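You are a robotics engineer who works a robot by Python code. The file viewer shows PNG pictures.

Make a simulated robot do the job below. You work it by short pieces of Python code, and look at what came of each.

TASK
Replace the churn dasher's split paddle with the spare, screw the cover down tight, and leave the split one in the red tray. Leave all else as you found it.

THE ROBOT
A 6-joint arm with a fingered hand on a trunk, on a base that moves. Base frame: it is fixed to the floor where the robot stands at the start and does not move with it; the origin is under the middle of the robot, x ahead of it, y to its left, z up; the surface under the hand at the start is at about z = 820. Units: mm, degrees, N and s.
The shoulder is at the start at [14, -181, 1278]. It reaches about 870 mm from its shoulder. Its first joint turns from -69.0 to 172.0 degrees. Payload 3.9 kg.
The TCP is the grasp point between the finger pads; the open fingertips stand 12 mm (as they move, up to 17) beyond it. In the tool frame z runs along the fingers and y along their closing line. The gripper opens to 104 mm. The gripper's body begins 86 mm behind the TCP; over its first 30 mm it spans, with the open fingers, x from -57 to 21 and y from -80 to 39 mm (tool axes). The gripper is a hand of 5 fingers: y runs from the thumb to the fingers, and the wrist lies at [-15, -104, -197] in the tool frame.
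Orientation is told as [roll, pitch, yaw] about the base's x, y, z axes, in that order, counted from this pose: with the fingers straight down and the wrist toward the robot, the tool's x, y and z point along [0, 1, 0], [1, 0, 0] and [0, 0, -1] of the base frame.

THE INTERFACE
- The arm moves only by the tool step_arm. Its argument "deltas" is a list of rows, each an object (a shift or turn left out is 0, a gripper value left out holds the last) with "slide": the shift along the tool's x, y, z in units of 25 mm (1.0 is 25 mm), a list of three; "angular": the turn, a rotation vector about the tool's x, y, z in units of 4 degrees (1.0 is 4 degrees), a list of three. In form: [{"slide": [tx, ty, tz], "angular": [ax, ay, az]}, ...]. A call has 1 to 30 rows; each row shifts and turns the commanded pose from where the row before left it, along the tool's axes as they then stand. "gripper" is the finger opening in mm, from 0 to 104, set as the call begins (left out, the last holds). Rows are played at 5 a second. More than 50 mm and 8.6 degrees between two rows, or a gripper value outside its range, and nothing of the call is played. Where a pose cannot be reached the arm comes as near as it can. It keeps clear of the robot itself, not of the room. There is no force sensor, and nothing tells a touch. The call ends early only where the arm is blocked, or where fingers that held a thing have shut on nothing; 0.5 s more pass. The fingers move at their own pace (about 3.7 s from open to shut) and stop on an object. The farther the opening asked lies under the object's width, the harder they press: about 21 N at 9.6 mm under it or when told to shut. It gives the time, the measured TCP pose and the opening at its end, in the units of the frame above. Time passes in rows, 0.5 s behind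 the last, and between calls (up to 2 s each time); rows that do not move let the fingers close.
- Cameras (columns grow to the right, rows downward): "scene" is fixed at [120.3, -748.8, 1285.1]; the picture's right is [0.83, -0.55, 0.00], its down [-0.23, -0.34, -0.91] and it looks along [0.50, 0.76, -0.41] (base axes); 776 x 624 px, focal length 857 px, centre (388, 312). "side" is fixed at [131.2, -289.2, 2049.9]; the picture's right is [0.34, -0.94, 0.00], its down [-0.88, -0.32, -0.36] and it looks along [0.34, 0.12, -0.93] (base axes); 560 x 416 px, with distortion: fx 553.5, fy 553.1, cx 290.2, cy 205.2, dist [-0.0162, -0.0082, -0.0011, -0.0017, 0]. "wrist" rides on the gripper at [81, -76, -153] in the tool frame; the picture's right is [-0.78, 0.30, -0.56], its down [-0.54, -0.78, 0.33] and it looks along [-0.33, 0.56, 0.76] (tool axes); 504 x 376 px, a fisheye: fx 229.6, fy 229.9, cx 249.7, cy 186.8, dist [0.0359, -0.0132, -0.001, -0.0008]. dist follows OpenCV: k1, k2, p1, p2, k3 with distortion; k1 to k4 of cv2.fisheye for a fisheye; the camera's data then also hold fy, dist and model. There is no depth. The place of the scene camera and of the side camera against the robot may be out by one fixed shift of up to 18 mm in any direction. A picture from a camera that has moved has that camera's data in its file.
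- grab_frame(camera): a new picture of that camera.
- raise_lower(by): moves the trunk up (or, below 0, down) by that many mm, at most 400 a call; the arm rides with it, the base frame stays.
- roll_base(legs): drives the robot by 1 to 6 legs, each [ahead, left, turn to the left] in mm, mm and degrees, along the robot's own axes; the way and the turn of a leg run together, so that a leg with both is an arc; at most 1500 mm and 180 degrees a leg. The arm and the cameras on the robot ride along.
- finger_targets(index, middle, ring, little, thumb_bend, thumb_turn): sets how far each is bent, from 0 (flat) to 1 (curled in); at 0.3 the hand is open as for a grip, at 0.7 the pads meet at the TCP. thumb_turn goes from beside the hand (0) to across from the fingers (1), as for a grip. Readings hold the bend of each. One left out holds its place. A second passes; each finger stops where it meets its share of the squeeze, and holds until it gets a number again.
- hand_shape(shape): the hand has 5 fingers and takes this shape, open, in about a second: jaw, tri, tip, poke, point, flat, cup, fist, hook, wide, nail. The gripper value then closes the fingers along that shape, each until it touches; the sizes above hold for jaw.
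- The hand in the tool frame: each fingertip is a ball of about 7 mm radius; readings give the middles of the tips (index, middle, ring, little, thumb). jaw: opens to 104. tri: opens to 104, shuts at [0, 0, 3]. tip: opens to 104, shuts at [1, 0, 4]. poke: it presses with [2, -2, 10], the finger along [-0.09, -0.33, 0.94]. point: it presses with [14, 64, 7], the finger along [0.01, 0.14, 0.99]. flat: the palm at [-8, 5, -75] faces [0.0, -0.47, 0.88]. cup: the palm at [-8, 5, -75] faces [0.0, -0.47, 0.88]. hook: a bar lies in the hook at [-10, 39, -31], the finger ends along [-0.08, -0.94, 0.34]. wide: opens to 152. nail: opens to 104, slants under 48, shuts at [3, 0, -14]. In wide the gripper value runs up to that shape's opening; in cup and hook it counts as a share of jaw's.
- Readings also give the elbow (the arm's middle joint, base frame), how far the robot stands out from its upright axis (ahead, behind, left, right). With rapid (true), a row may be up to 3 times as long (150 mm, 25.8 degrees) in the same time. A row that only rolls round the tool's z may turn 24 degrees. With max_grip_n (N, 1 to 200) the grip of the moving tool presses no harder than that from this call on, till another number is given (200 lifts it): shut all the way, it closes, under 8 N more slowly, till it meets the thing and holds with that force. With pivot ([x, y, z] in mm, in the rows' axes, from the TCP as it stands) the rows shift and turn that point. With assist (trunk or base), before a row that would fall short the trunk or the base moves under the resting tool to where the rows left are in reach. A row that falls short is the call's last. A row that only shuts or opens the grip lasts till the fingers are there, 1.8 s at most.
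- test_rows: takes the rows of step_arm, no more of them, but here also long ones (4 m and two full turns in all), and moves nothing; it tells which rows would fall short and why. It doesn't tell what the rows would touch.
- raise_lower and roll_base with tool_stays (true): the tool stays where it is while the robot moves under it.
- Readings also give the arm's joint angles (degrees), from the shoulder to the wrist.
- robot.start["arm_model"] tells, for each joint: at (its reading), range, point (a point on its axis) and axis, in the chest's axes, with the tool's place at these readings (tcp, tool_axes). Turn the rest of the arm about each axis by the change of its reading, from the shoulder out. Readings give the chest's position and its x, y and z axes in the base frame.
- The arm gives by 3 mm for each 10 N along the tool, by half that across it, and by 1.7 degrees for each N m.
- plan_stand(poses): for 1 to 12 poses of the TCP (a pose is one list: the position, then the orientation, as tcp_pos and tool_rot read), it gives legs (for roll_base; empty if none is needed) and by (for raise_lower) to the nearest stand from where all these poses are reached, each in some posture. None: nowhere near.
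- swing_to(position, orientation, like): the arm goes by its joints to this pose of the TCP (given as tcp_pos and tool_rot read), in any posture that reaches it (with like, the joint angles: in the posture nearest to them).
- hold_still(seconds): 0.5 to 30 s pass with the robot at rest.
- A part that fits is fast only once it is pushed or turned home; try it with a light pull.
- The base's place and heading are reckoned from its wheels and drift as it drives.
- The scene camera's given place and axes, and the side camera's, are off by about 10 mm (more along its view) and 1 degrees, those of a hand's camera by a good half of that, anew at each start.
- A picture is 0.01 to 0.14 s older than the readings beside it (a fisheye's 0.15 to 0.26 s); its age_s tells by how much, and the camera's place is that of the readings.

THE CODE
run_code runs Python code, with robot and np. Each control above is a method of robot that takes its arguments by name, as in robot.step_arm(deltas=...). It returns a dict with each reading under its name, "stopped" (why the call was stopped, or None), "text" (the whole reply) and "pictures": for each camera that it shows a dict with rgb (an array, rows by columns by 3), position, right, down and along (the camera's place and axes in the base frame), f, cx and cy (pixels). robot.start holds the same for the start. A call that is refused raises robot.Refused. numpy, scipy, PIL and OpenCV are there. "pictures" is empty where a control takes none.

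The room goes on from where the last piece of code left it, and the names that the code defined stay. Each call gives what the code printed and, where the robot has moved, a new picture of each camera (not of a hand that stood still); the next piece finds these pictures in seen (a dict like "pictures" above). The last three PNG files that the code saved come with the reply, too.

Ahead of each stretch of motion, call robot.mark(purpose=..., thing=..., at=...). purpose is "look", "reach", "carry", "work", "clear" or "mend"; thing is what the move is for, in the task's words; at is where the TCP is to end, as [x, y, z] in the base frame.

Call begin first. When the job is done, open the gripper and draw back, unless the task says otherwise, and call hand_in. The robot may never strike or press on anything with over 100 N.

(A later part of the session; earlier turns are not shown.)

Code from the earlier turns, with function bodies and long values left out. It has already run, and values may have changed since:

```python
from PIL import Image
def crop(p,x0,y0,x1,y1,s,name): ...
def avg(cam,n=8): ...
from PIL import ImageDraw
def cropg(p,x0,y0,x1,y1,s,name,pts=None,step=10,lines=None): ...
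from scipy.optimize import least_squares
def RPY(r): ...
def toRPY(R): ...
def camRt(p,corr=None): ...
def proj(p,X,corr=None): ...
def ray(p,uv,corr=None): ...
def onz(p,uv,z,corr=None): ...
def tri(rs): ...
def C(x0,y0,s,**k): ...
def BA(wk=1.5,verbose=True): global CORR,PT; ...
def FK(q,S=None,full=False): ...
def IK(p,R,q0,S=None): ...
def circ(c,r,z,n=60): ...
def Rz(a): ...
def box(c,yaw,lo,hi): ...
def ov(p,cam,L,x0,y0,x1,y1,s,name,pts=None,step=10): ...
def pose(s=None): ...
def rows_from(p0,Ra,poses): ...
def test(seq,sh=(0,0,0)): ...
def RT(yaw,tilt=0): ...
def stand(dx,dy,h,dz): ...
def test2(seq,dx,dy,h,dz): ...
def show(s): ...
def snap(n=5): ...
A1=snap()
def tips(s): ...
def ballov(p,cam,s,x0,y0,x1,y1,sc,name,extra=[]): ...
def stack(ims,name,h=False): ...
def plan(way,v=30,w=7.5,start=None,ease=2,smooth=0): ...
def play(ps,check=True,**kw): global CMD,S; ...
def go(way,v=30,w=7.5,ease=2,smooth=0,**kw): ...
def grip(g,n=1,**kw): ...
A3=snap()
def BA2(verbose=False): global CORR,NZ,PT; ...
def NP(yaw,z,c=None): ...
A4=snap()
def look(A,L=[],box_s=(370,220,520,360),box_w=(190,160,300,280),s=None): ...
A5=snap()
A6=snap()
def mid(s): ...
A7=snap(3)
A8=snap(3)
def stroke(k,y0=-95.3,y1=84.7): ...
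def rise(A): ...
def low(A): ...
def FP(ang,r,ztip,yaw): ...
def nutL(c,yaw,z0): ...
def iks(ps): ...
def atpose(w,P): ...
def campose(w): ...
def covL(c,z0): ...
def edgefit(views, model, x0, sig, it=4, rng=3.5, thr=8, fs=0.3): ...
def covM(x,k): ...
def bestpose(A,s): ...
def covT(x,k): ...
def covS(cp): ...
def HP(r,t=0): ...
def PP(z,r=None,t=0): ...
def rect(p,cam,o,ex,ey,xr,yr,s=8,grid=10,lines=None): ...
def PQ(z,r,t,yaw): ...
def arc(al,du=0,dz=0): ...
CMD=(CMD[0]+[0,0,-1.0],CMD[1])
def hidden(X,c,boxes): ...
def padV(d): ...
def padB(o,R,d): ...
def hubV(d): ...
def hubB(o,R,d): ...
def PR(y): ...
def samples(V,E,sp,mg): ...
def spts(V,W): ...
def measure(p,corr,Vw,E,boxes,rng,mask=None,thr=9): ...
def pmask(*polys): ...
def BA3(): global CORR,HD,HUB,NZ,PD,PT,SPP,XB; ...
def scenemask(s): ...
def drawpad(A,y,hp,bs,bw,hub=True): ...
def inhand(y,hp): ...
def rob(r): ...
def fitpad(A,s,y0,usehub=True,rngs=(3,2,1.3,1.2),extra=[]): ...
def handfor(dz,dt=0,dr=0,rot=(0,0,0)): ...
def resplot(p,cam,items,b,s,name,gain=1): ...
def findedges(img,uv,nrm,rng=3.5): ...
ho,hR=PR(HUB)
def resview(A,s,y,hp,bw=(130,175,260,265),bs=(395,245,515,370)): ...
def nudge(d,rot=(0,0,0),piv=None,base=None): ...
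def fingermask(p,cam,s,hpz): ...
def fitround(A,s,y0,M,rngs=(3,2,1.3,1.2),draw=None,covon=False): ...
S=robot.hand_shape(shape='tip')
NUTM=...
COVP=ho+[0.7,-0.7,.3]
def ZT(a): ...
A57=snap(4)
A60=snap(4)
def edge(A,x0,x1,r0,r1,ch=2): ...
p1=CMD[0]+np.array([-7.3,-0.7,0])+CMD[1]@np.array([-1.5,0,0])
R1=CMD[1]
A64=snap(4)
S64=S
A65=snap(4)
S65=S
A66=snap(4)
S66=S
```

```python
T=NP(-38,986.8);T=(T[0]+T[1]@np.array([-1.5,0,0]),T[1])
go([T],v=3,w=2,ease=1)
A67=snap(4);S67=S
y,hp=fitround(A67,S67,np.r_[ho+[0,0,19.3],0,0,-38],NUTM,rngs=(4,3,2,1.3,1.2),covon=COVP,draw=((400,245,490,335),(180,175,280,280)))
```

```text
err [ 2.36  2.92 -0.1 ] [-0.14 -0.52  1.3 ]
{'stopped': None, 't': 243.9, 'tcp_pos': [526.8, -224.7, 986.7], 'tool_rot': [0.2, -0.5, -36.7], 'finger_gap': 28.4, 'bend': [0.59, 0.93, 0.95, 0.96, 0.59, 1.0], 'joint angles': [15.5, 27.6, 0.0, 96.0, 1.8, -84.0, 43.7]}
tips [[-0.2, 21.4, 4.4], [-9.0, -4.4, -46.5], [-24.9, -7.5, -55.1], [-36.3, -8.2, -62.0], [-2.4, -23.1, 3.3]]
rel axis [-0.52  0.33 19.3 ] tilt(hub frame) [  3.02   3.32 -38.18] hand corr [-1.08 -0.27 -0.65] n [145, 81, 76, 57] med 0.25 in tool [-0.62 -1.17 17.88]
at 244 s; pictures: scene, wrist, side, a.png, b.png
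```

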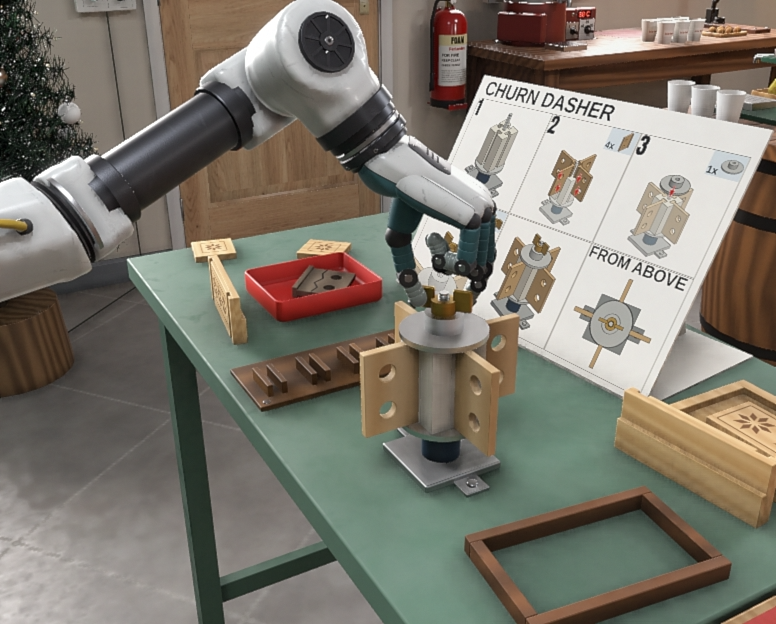

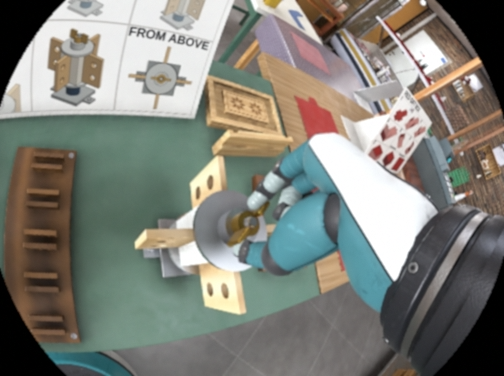

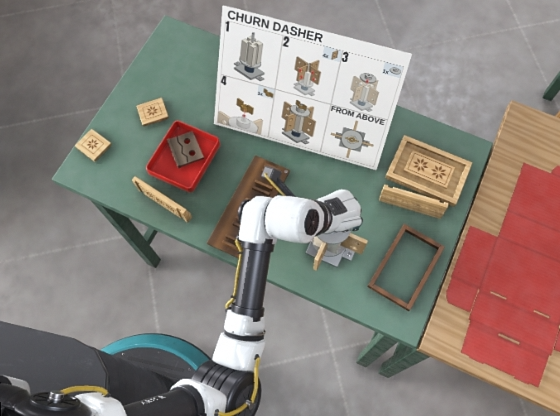

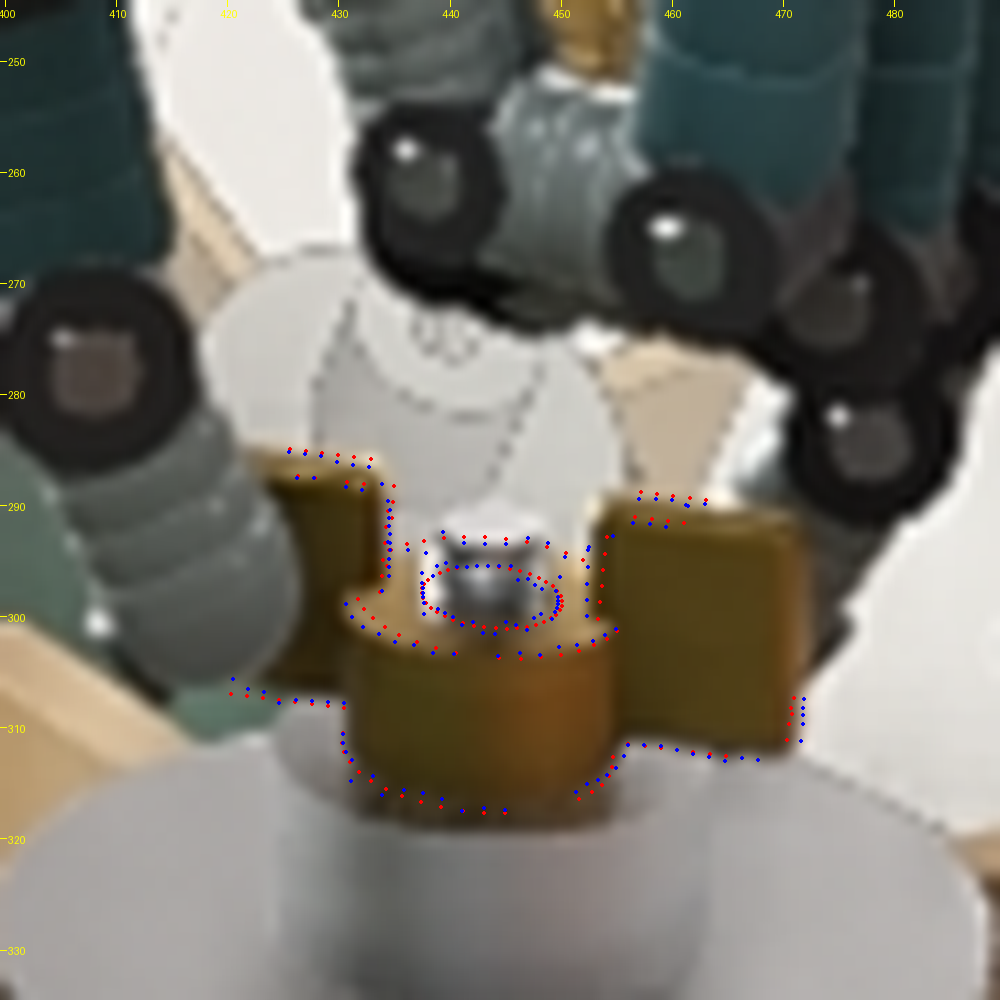

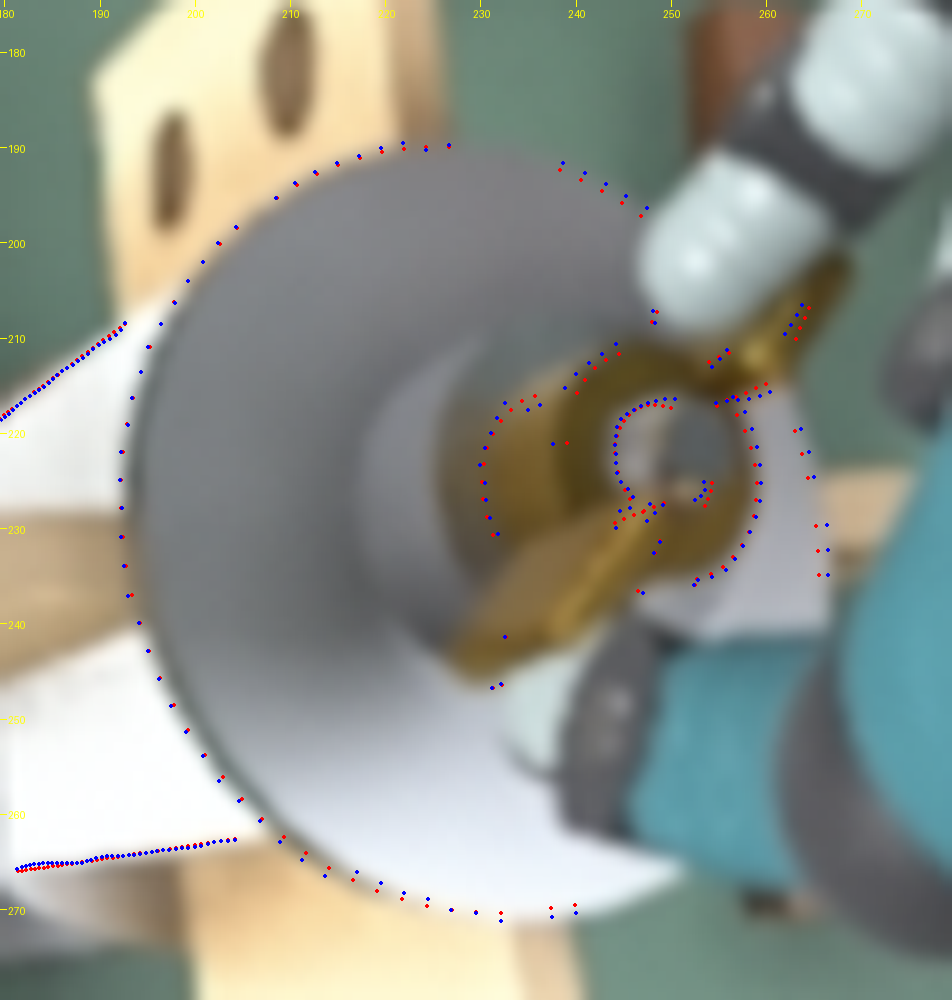

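```python
y,hp=fitround(A67,S67,np.r_[ho+[0,0,19.2],0,0,-47],NUTM,covon=COVP,draw=((400,245,490,335),(180,175,280,280)))
def tile(ns,name,cols=4):
    ims=[]
    for n in ns:
        im=cropg(globals()[n]['scene'],410,270,478,325,5,None);ImageDraw.Draw(im).text((150,260),n,fill=(255,0,0));ims.append(im)
    W,H=ims[0].size;o=Image.new('RGB',(W*cols,H*((len(ims)+cols-1)//cols)))
    for i,im in enumerate(ims):o.paste(im,(i%cols*W,i//cols*H))
    o.save(name)
tile([n for n in ['A%d'%i for i in range(3,13)] if n in globals()]+['A52','A57','A59','A60','A64','A67'],'c.png')
for n in ['A1','A2','A3','A4','A5','A6','A55','A57','A60','A64','A65','A66','A67']: print(n,end=' ');rise(globals()[n])
for n in ['S3','S4','S5','S6']:
    if n in globals(): s=globals()[n];print(n,s['tcp_pos'],s['tool_rot'],s['fingertips'][0],s['fingertips'][4])
```

```text
rel axis [ 0.31  0.36 19.04] tilt(hub frame) [  2.35  -0.21 -46.1 ] hand corr [-1.2  -0.1  -1.31] n [141, 118, 77, 58] med 0.24 in tool [-0.17 -0.32 17.48]
A1 [14 10  8  6  5  2 -1 -3 -2  4 23 49 67 70 68]
A2 [14 11  8  7  6  3  0 -2 -2  5 23 48 65 69 65]
A3 [14 11  9  7  5  3 -1 -2  0  6 21 39 51 56 59]
A4 [12  9  7  6  5  3  0 -1  0  4 14 28 39 46 50]
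A5 [ 6  5  5  7  9  8  5  1  3 11 28 47 60 65 67]
A6 [15 13 11 10  8  4  0 -1  2 15 34 48 53 54 54]
A55 [ 7  6  5  5  4  4  1  1  6 20 39 51 54 55 56]
A57 [11 10  8  8  7  4  0 -2  0  6 21 38 49 53 54]
A60 [ 8  7  7  8  9  9  6  4  3  9 23 42 56 59 59]
A64 [ 6  5  5  6  8  8  4  2  3  9 22 38 50 58 65]
A65 [ 6  5  5  7  9  8  4  1  1  7 21 39 52 59 63]
A66 [ 6  5  5  6  8  8  4  2  4  9 21 36 48 57 64]
A67 [ 6  5  5  6  7  7  3  1  2  7 18 34 47 53 57]
S3 [523.2, -226.9, 1017.2] [0.0, 0.1, -95.0] [0.2, 40.4, 3.8] [-0.3, -42.0, 3.2]
S4 [523.6, -226.5, 988.8] [-0.1, 0.0, -95.4] [0.5, 29.1, 4.1] [0.7, -29.7, 2.5]
S5 [525.0, -226.3, 987.6] [-0.3, 0.1, -5.1] [-1.1, 29.4, 4.5] [-1.7, -29.9, 3.1]
S6 [525.3, -224.9, 988.3] [0.0, 0.1, 84.9] [-1.1, 28.1, 3.9] [-1.7, -29.9, 3.1]
at 244 s; pictures: a.png, b.png, c.png
```

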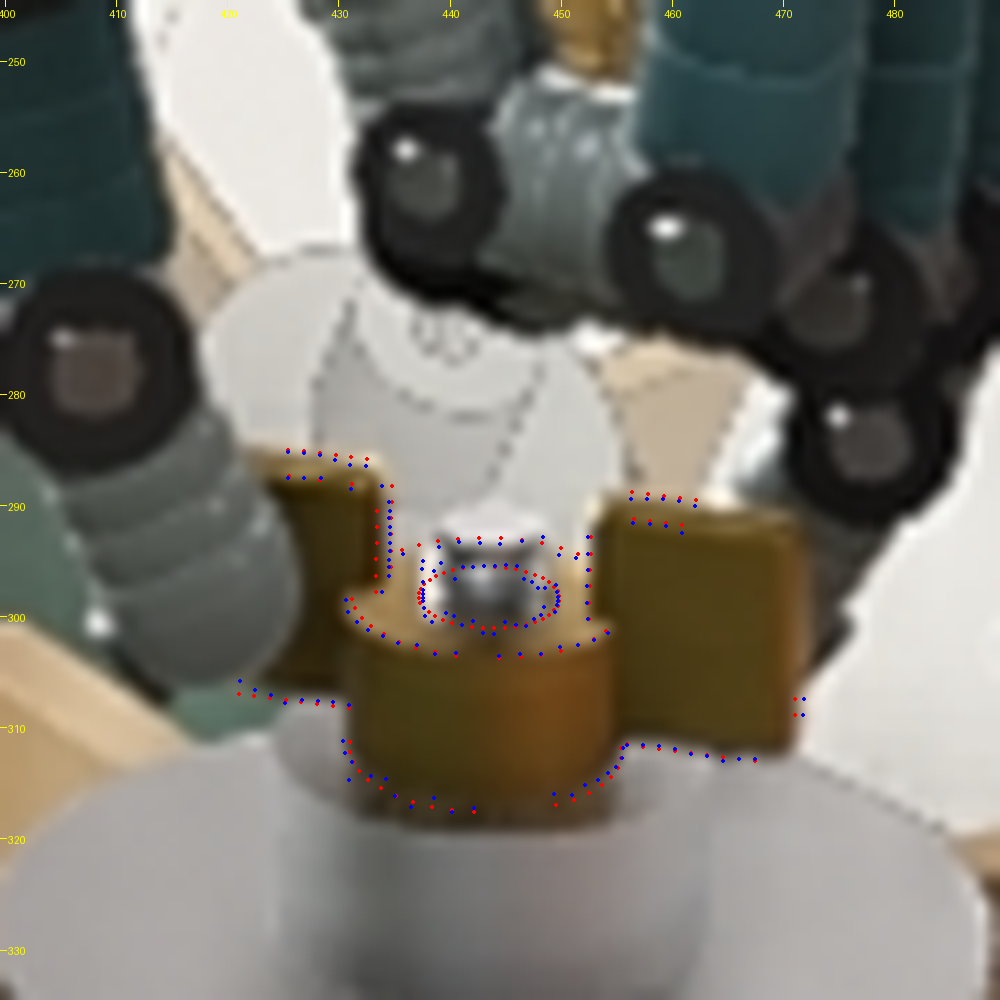

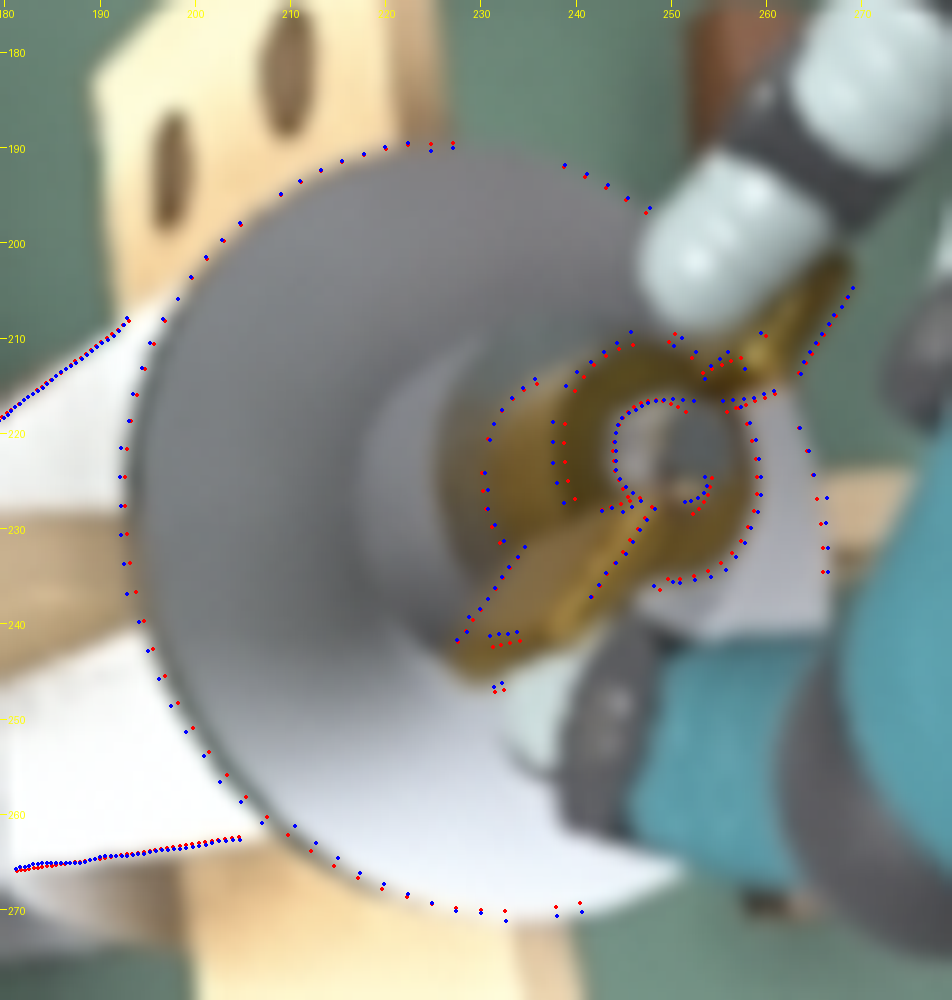

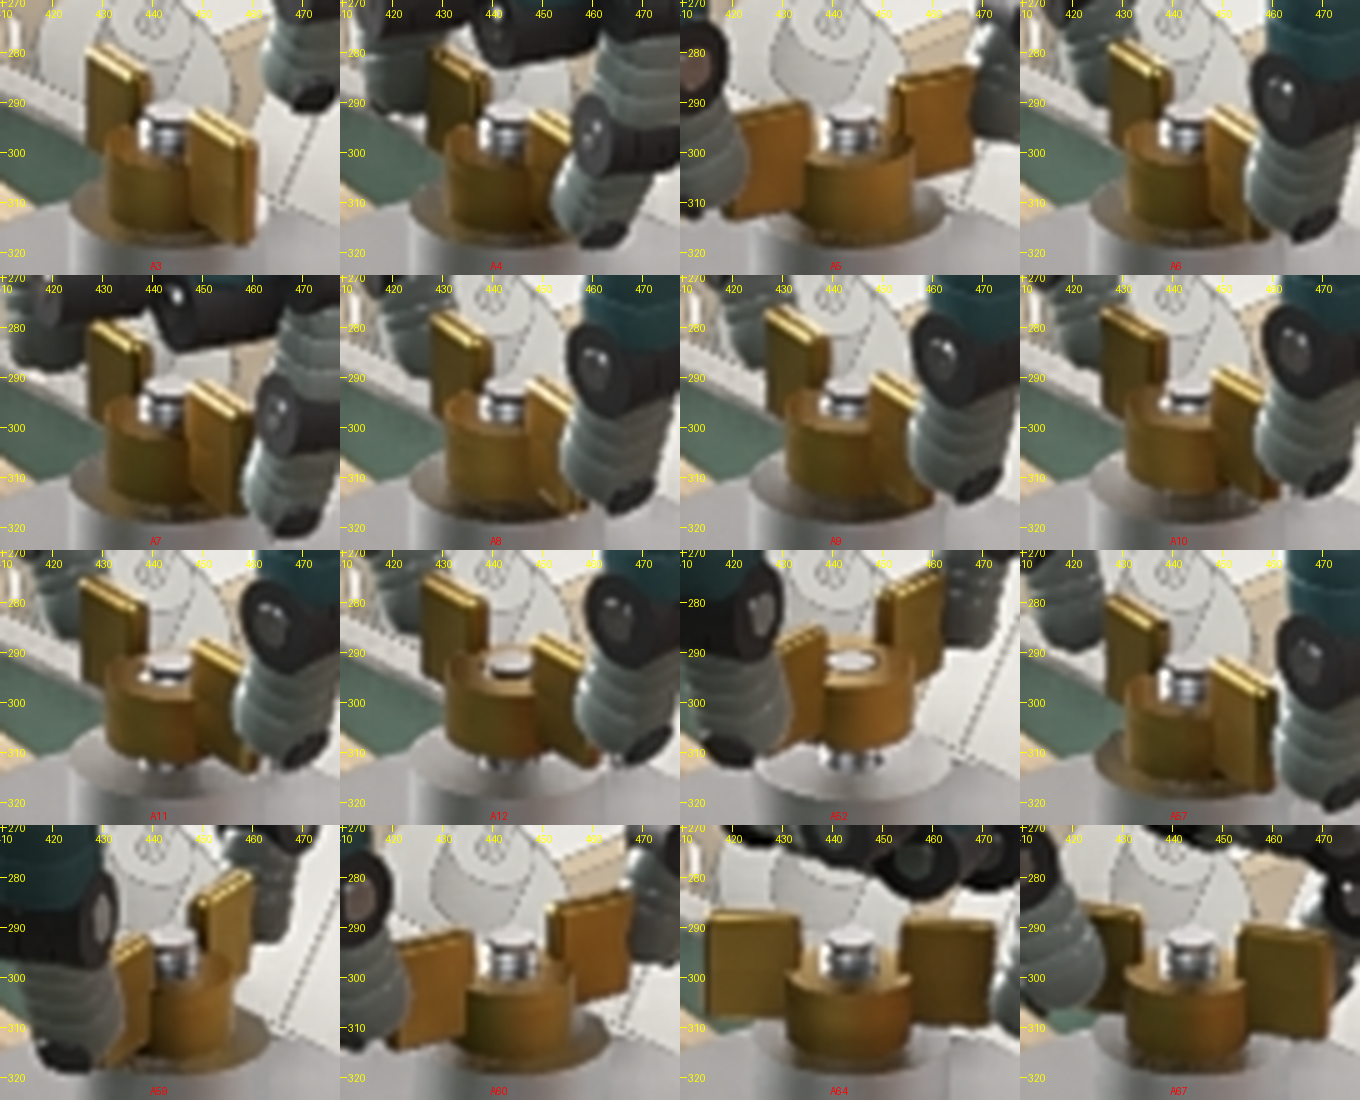

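```python
from scipy.ndimage import map_coordinates,gaussian_filter
def reg(Aa,Ab,b,dx=True):
    x0,y0,x1,y1=b;Y,X=np.mgrid[y0:y1,x0:x1].astype(float)
    a=gaussian_filter(Aa['scene']['rgb'].astype(float),(.7,.7,0));bb=gaussian_filter(Ab['scene']['rgb'].astype(float),(.7,.7,0))
    def res(p):
        o=[]
        for c in range(3):
            u=map_coordinates(a[...,c],[Y-p[1]/2,X-p[0]/2],order=3).ravel();v=map_coordinates(bb[...,c],[Y+p[1]/2,X+p[0]/2],order=3).ravel()
            o.append((u-u.mean())/u.std()-(v-v.mean())/v.std())
        return np.r_[np.concatenate(o),p[0]*(0.3 if dx else 100)]
    r=least_squares(res,[0,0],diff_step=None,x_scale=1);return np.round(r.x,2),round(float(np.sqrt((r.fun**2).mean())),2)
print('ref',reg(A5,A60,(405,322,440,352)),reg(A3,A57,(405,322,440,352)))
print('A5->A60 Ltop',reg(A5,A60,(425,286,433,297),False),'Rtop',reg(A5,A60,(456,279,464,290),False),'Lbot',reg(A5,A60,(423,309,430,317),False),'Rbot',reg(A5,A60,(458,300,465,309),False),'rim',reg(A5,A60,(439,300,448,307),False))
for a,b,n in((A3,A57,'3-57'),(A6,A57,'6-57'),(A7,A57,'7-57'),(A3,A6,'3-6'),(A4,A7,'4-7'),(A6,A8,'6-8')):
    print(n,'far top',reg(a,b,(431,277,436,290),False),'near top',reg(a,b,(449,288,454,302),False),'far bot',reg(a,b,(427,295,430,304),False),'stud',reg(a,b,(439,297,447,305),False))
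```

```text
ref (array([0.34, 0.14]), 0.14) (array([ 0.1 , -0.01]), 0.14)
A5->A60 Ltop (array([0.  , 0.77]), 0.11) Rtop (array([-0.  , -0.24]), 0.08) Lbot (array([0.  , 0.98]), 0.14) Rbot (array([ 0.  , -0.17]), 0.11) rim (array([-0.  ,  0.06]), 0.35)
3-57 far top (array([-0.  , -0.34]), 0.3) near top (array([-0.  , -0.64]), 0.11) far bot (array([-0.  , -0.82]), 0.54) stud (array([-0.,  0.]), 0.35)
6-57 far top (array([-0.  ,  0.58]), 0.31) near top (array([-0. , -0.1]), 0.1) far bot (array([-0.  , -3.28]), 0.8) stud (array([0.  , 0.02]), 0.25)
7-57 far top (array([-0.  , -3.28]), 0.67) near top (array([-0.  , -0.06]), 0.13) far bot (array([-0.  , -2.62]), 0.8) stud (array([0.  , 0.31]), 0.38)
3-6 far top (array([ 0.  , -0.83]), 0.29) near top (array([ 0.  , -0.51]), 0.12) far bot (array([ 0.  , -0.11]), 0.58) stud (array([-0.  , -0.02]), 0.22)
4-7 far top (array([0.  , 2.56]), 0.55) near top (array([ 0.  , -0.45]), 0.09) far bot (array([ 0.  , -0.15]), 0.75) stud (array([-0.  , -0.26]), 0.18)
6-8 far top (array([-0.  , -1.04]), 0.09) near top (array([-0.  , -0.67]), 0.09) far bot (array([ 0.  , -0.54]), 0.35) stud (array([ 0.  , -0.37]), 0.19)
at 244 s; pictures: none, as the robot has not moved
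```

```python
END=(np.array([470.,-215.,1090.]),RT(-15))
robot.mark(purpose='clear',thing='wing nut',at=list(END[0]))
ps=plan([NP(-22,987.5)],v=2,w=5,ease=1)
ps+=plan([NP(-18,1030),END],v=18,w=5,start=ps[-1],ease=2,smooth=1)
play(ps,gripper=70)
A68=snap(6);S68=S
cropg(A68['scene'],340,260,540,510,4,'a.png',step=20)
st=robot.start['pictures']
stack([Image.fromarray(A1['scene']['rgb']),Image.fromarray(A68['scene']['rgb'])],'b.png',True)
stack([Image.fromarray(st['side']['rgb']).resize((840,624)),Image.fromarray(A68['side']['rgb']).resize((840,624))],'c.png',True)
```

```text
err [-1.2  0.7 -0.4] [-0.12 -0.07 -0.  ]
{'stopped': None, 't': 247.9, 'tcp_pos': [468.8, -214.3, 1089.6], 'tool_rot': [-0.1, -0.1, -15.0], 'finger_gap': 71.6, 'bend': [0.42, 0.93, 0.95, 0.96, 0.42, 1.0], 'joint angles': [1.3, 60.7, 0.0, 121.6, 36.6, -81.9, 48.9]}
tips [[-0.3, 41.5, 3.6], [-9.4, -4.1, -48.1], [-24.9, -7.5, -55.1], [-36.3, -8.2, -62.0], [0.4, -42.9, 3.0]]
at 248 s; pictures: scene, wrist, side, a.png, b.png, c.png
```

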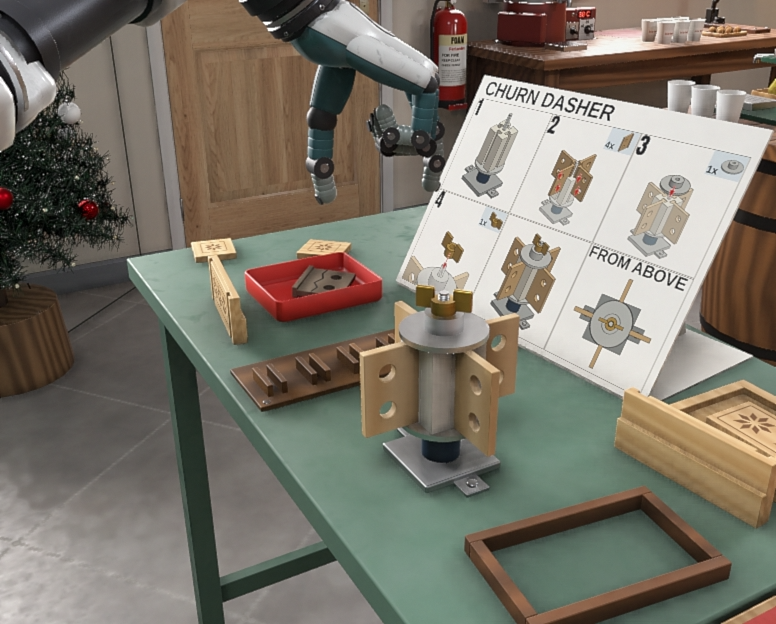

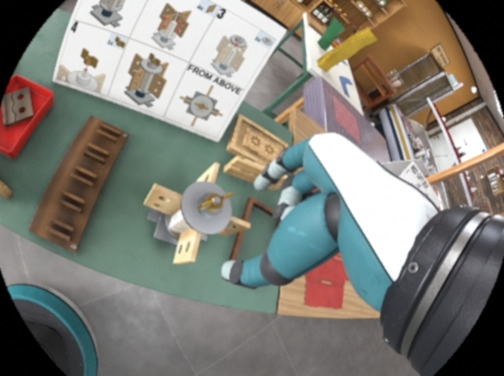

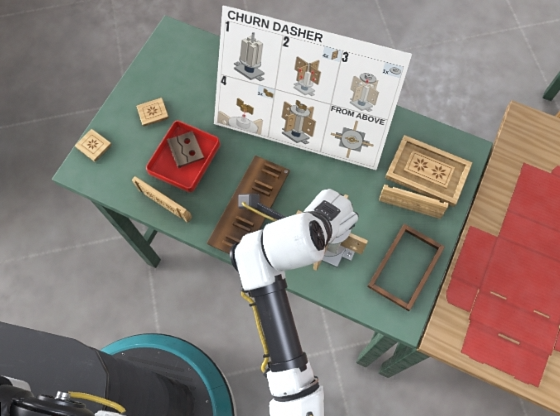

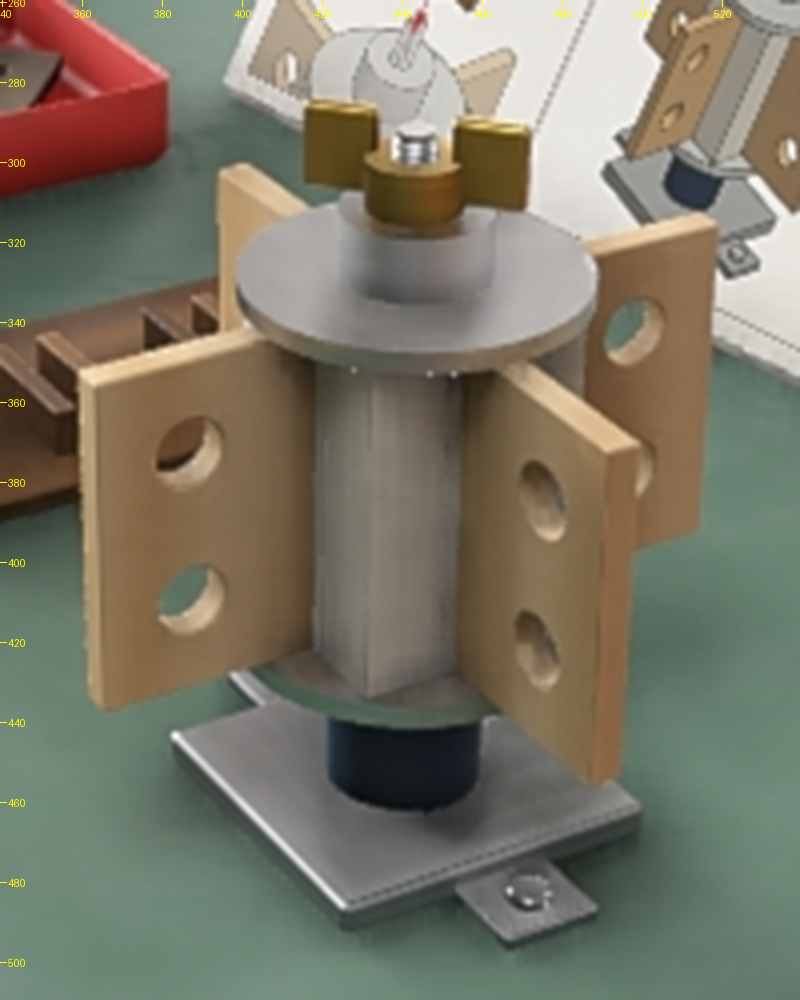

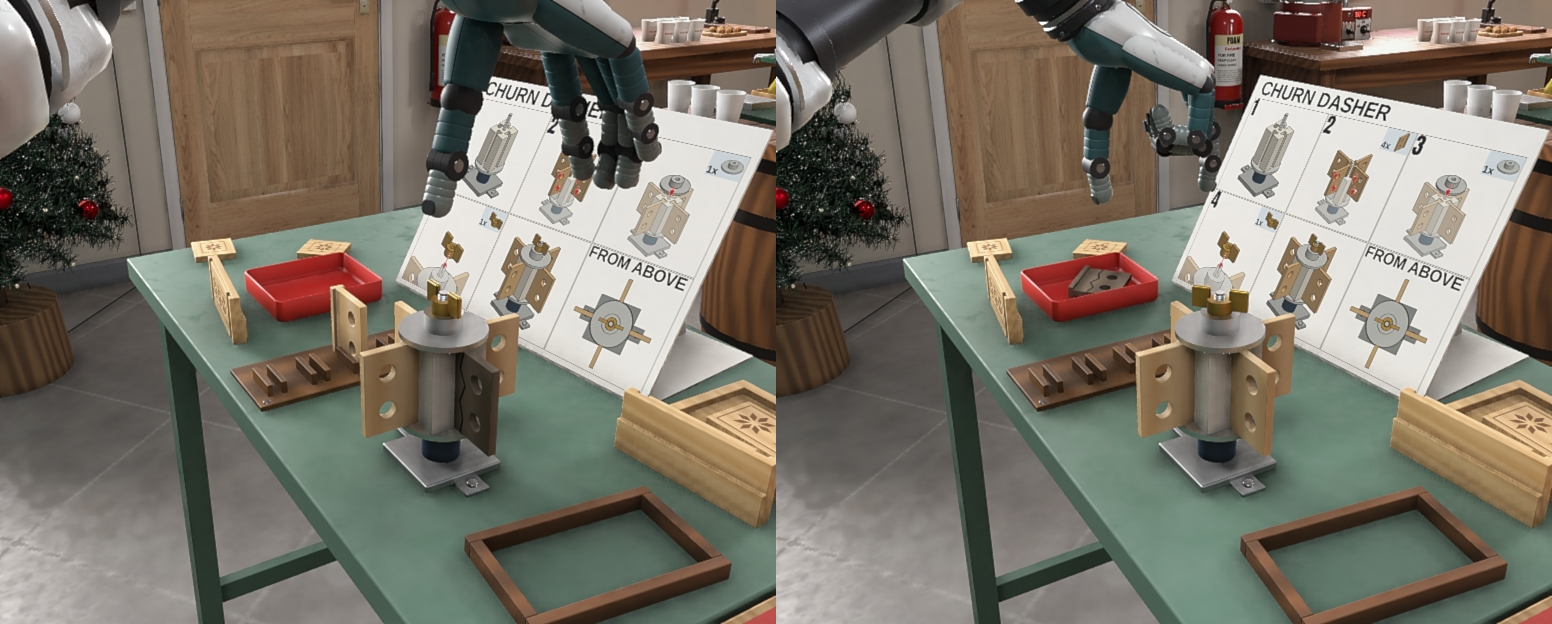

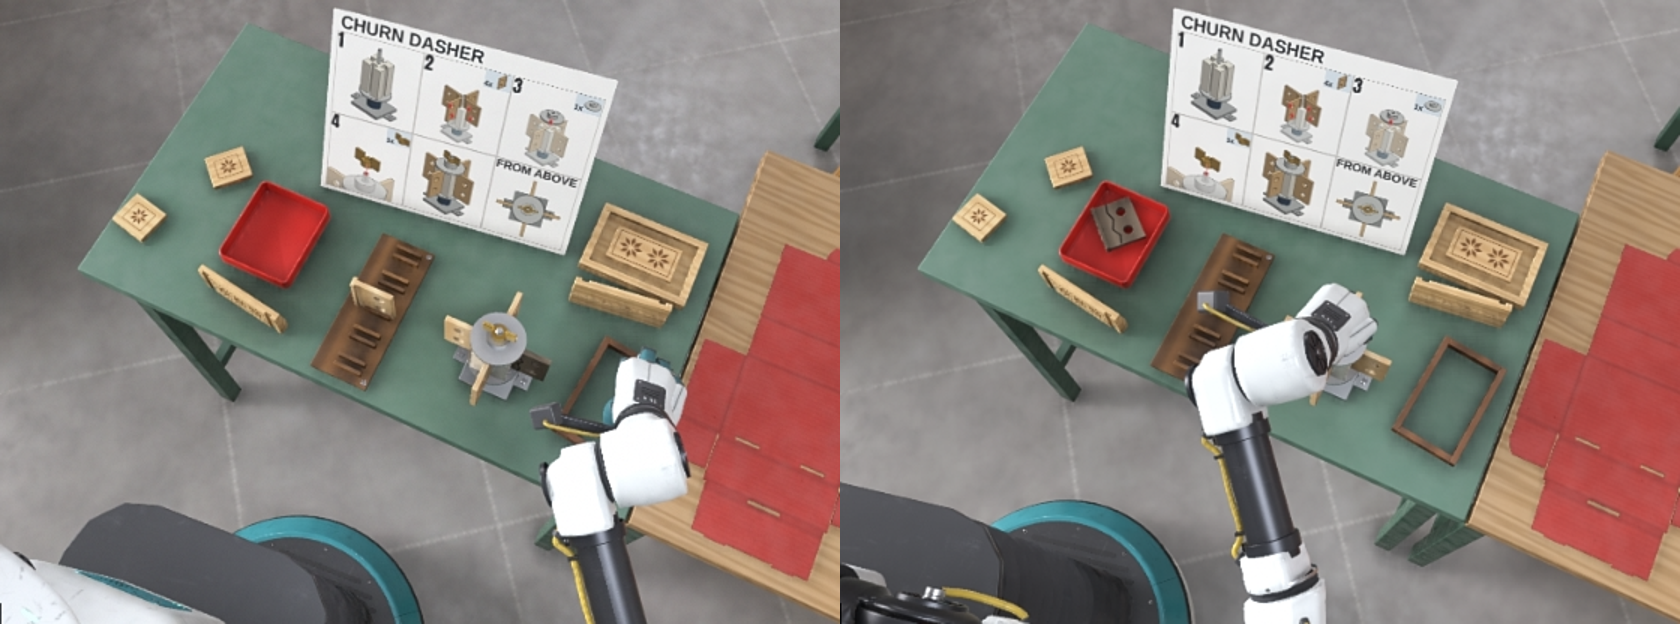

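```python
print('nut wings vs loaded state',reg(A67,A68,(457,305,468,316),False),reg(A67,A68,(427,280,433,293),False))
print('cover rim vs start',reg(A1,A68,(425,342,450,356),False),reg(A1,A68,(394,322,408,340)),reg(A1,A68,(405,308,420,320),False))
stack([cropg(A['scene'],395,275,495,360,6,None) for A in (A1,A67,A68)],'a.png',True)
```

```text
nut wings vs loaded state (array([ 0.  , -0.37]), 0.1) (array([-0.  ,  0.56]), 0.16)
cover rim vs start (array([-0.  ,  0.43]), 0.21) (array([0.22, 0.05]), 0.16) (array([0.  , 0.25]), 0.29)
at 248 s; pictures: a.png
```

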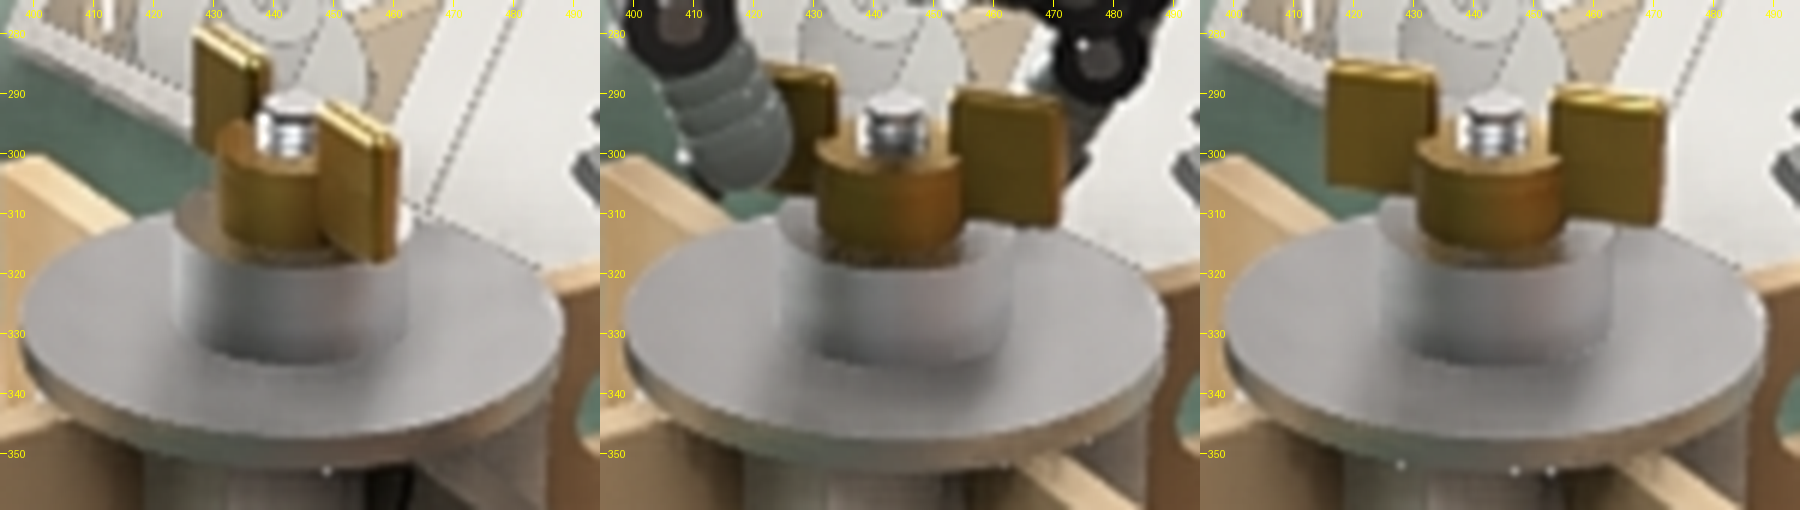

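Request:
hand_in()

```text
Handed in.
```

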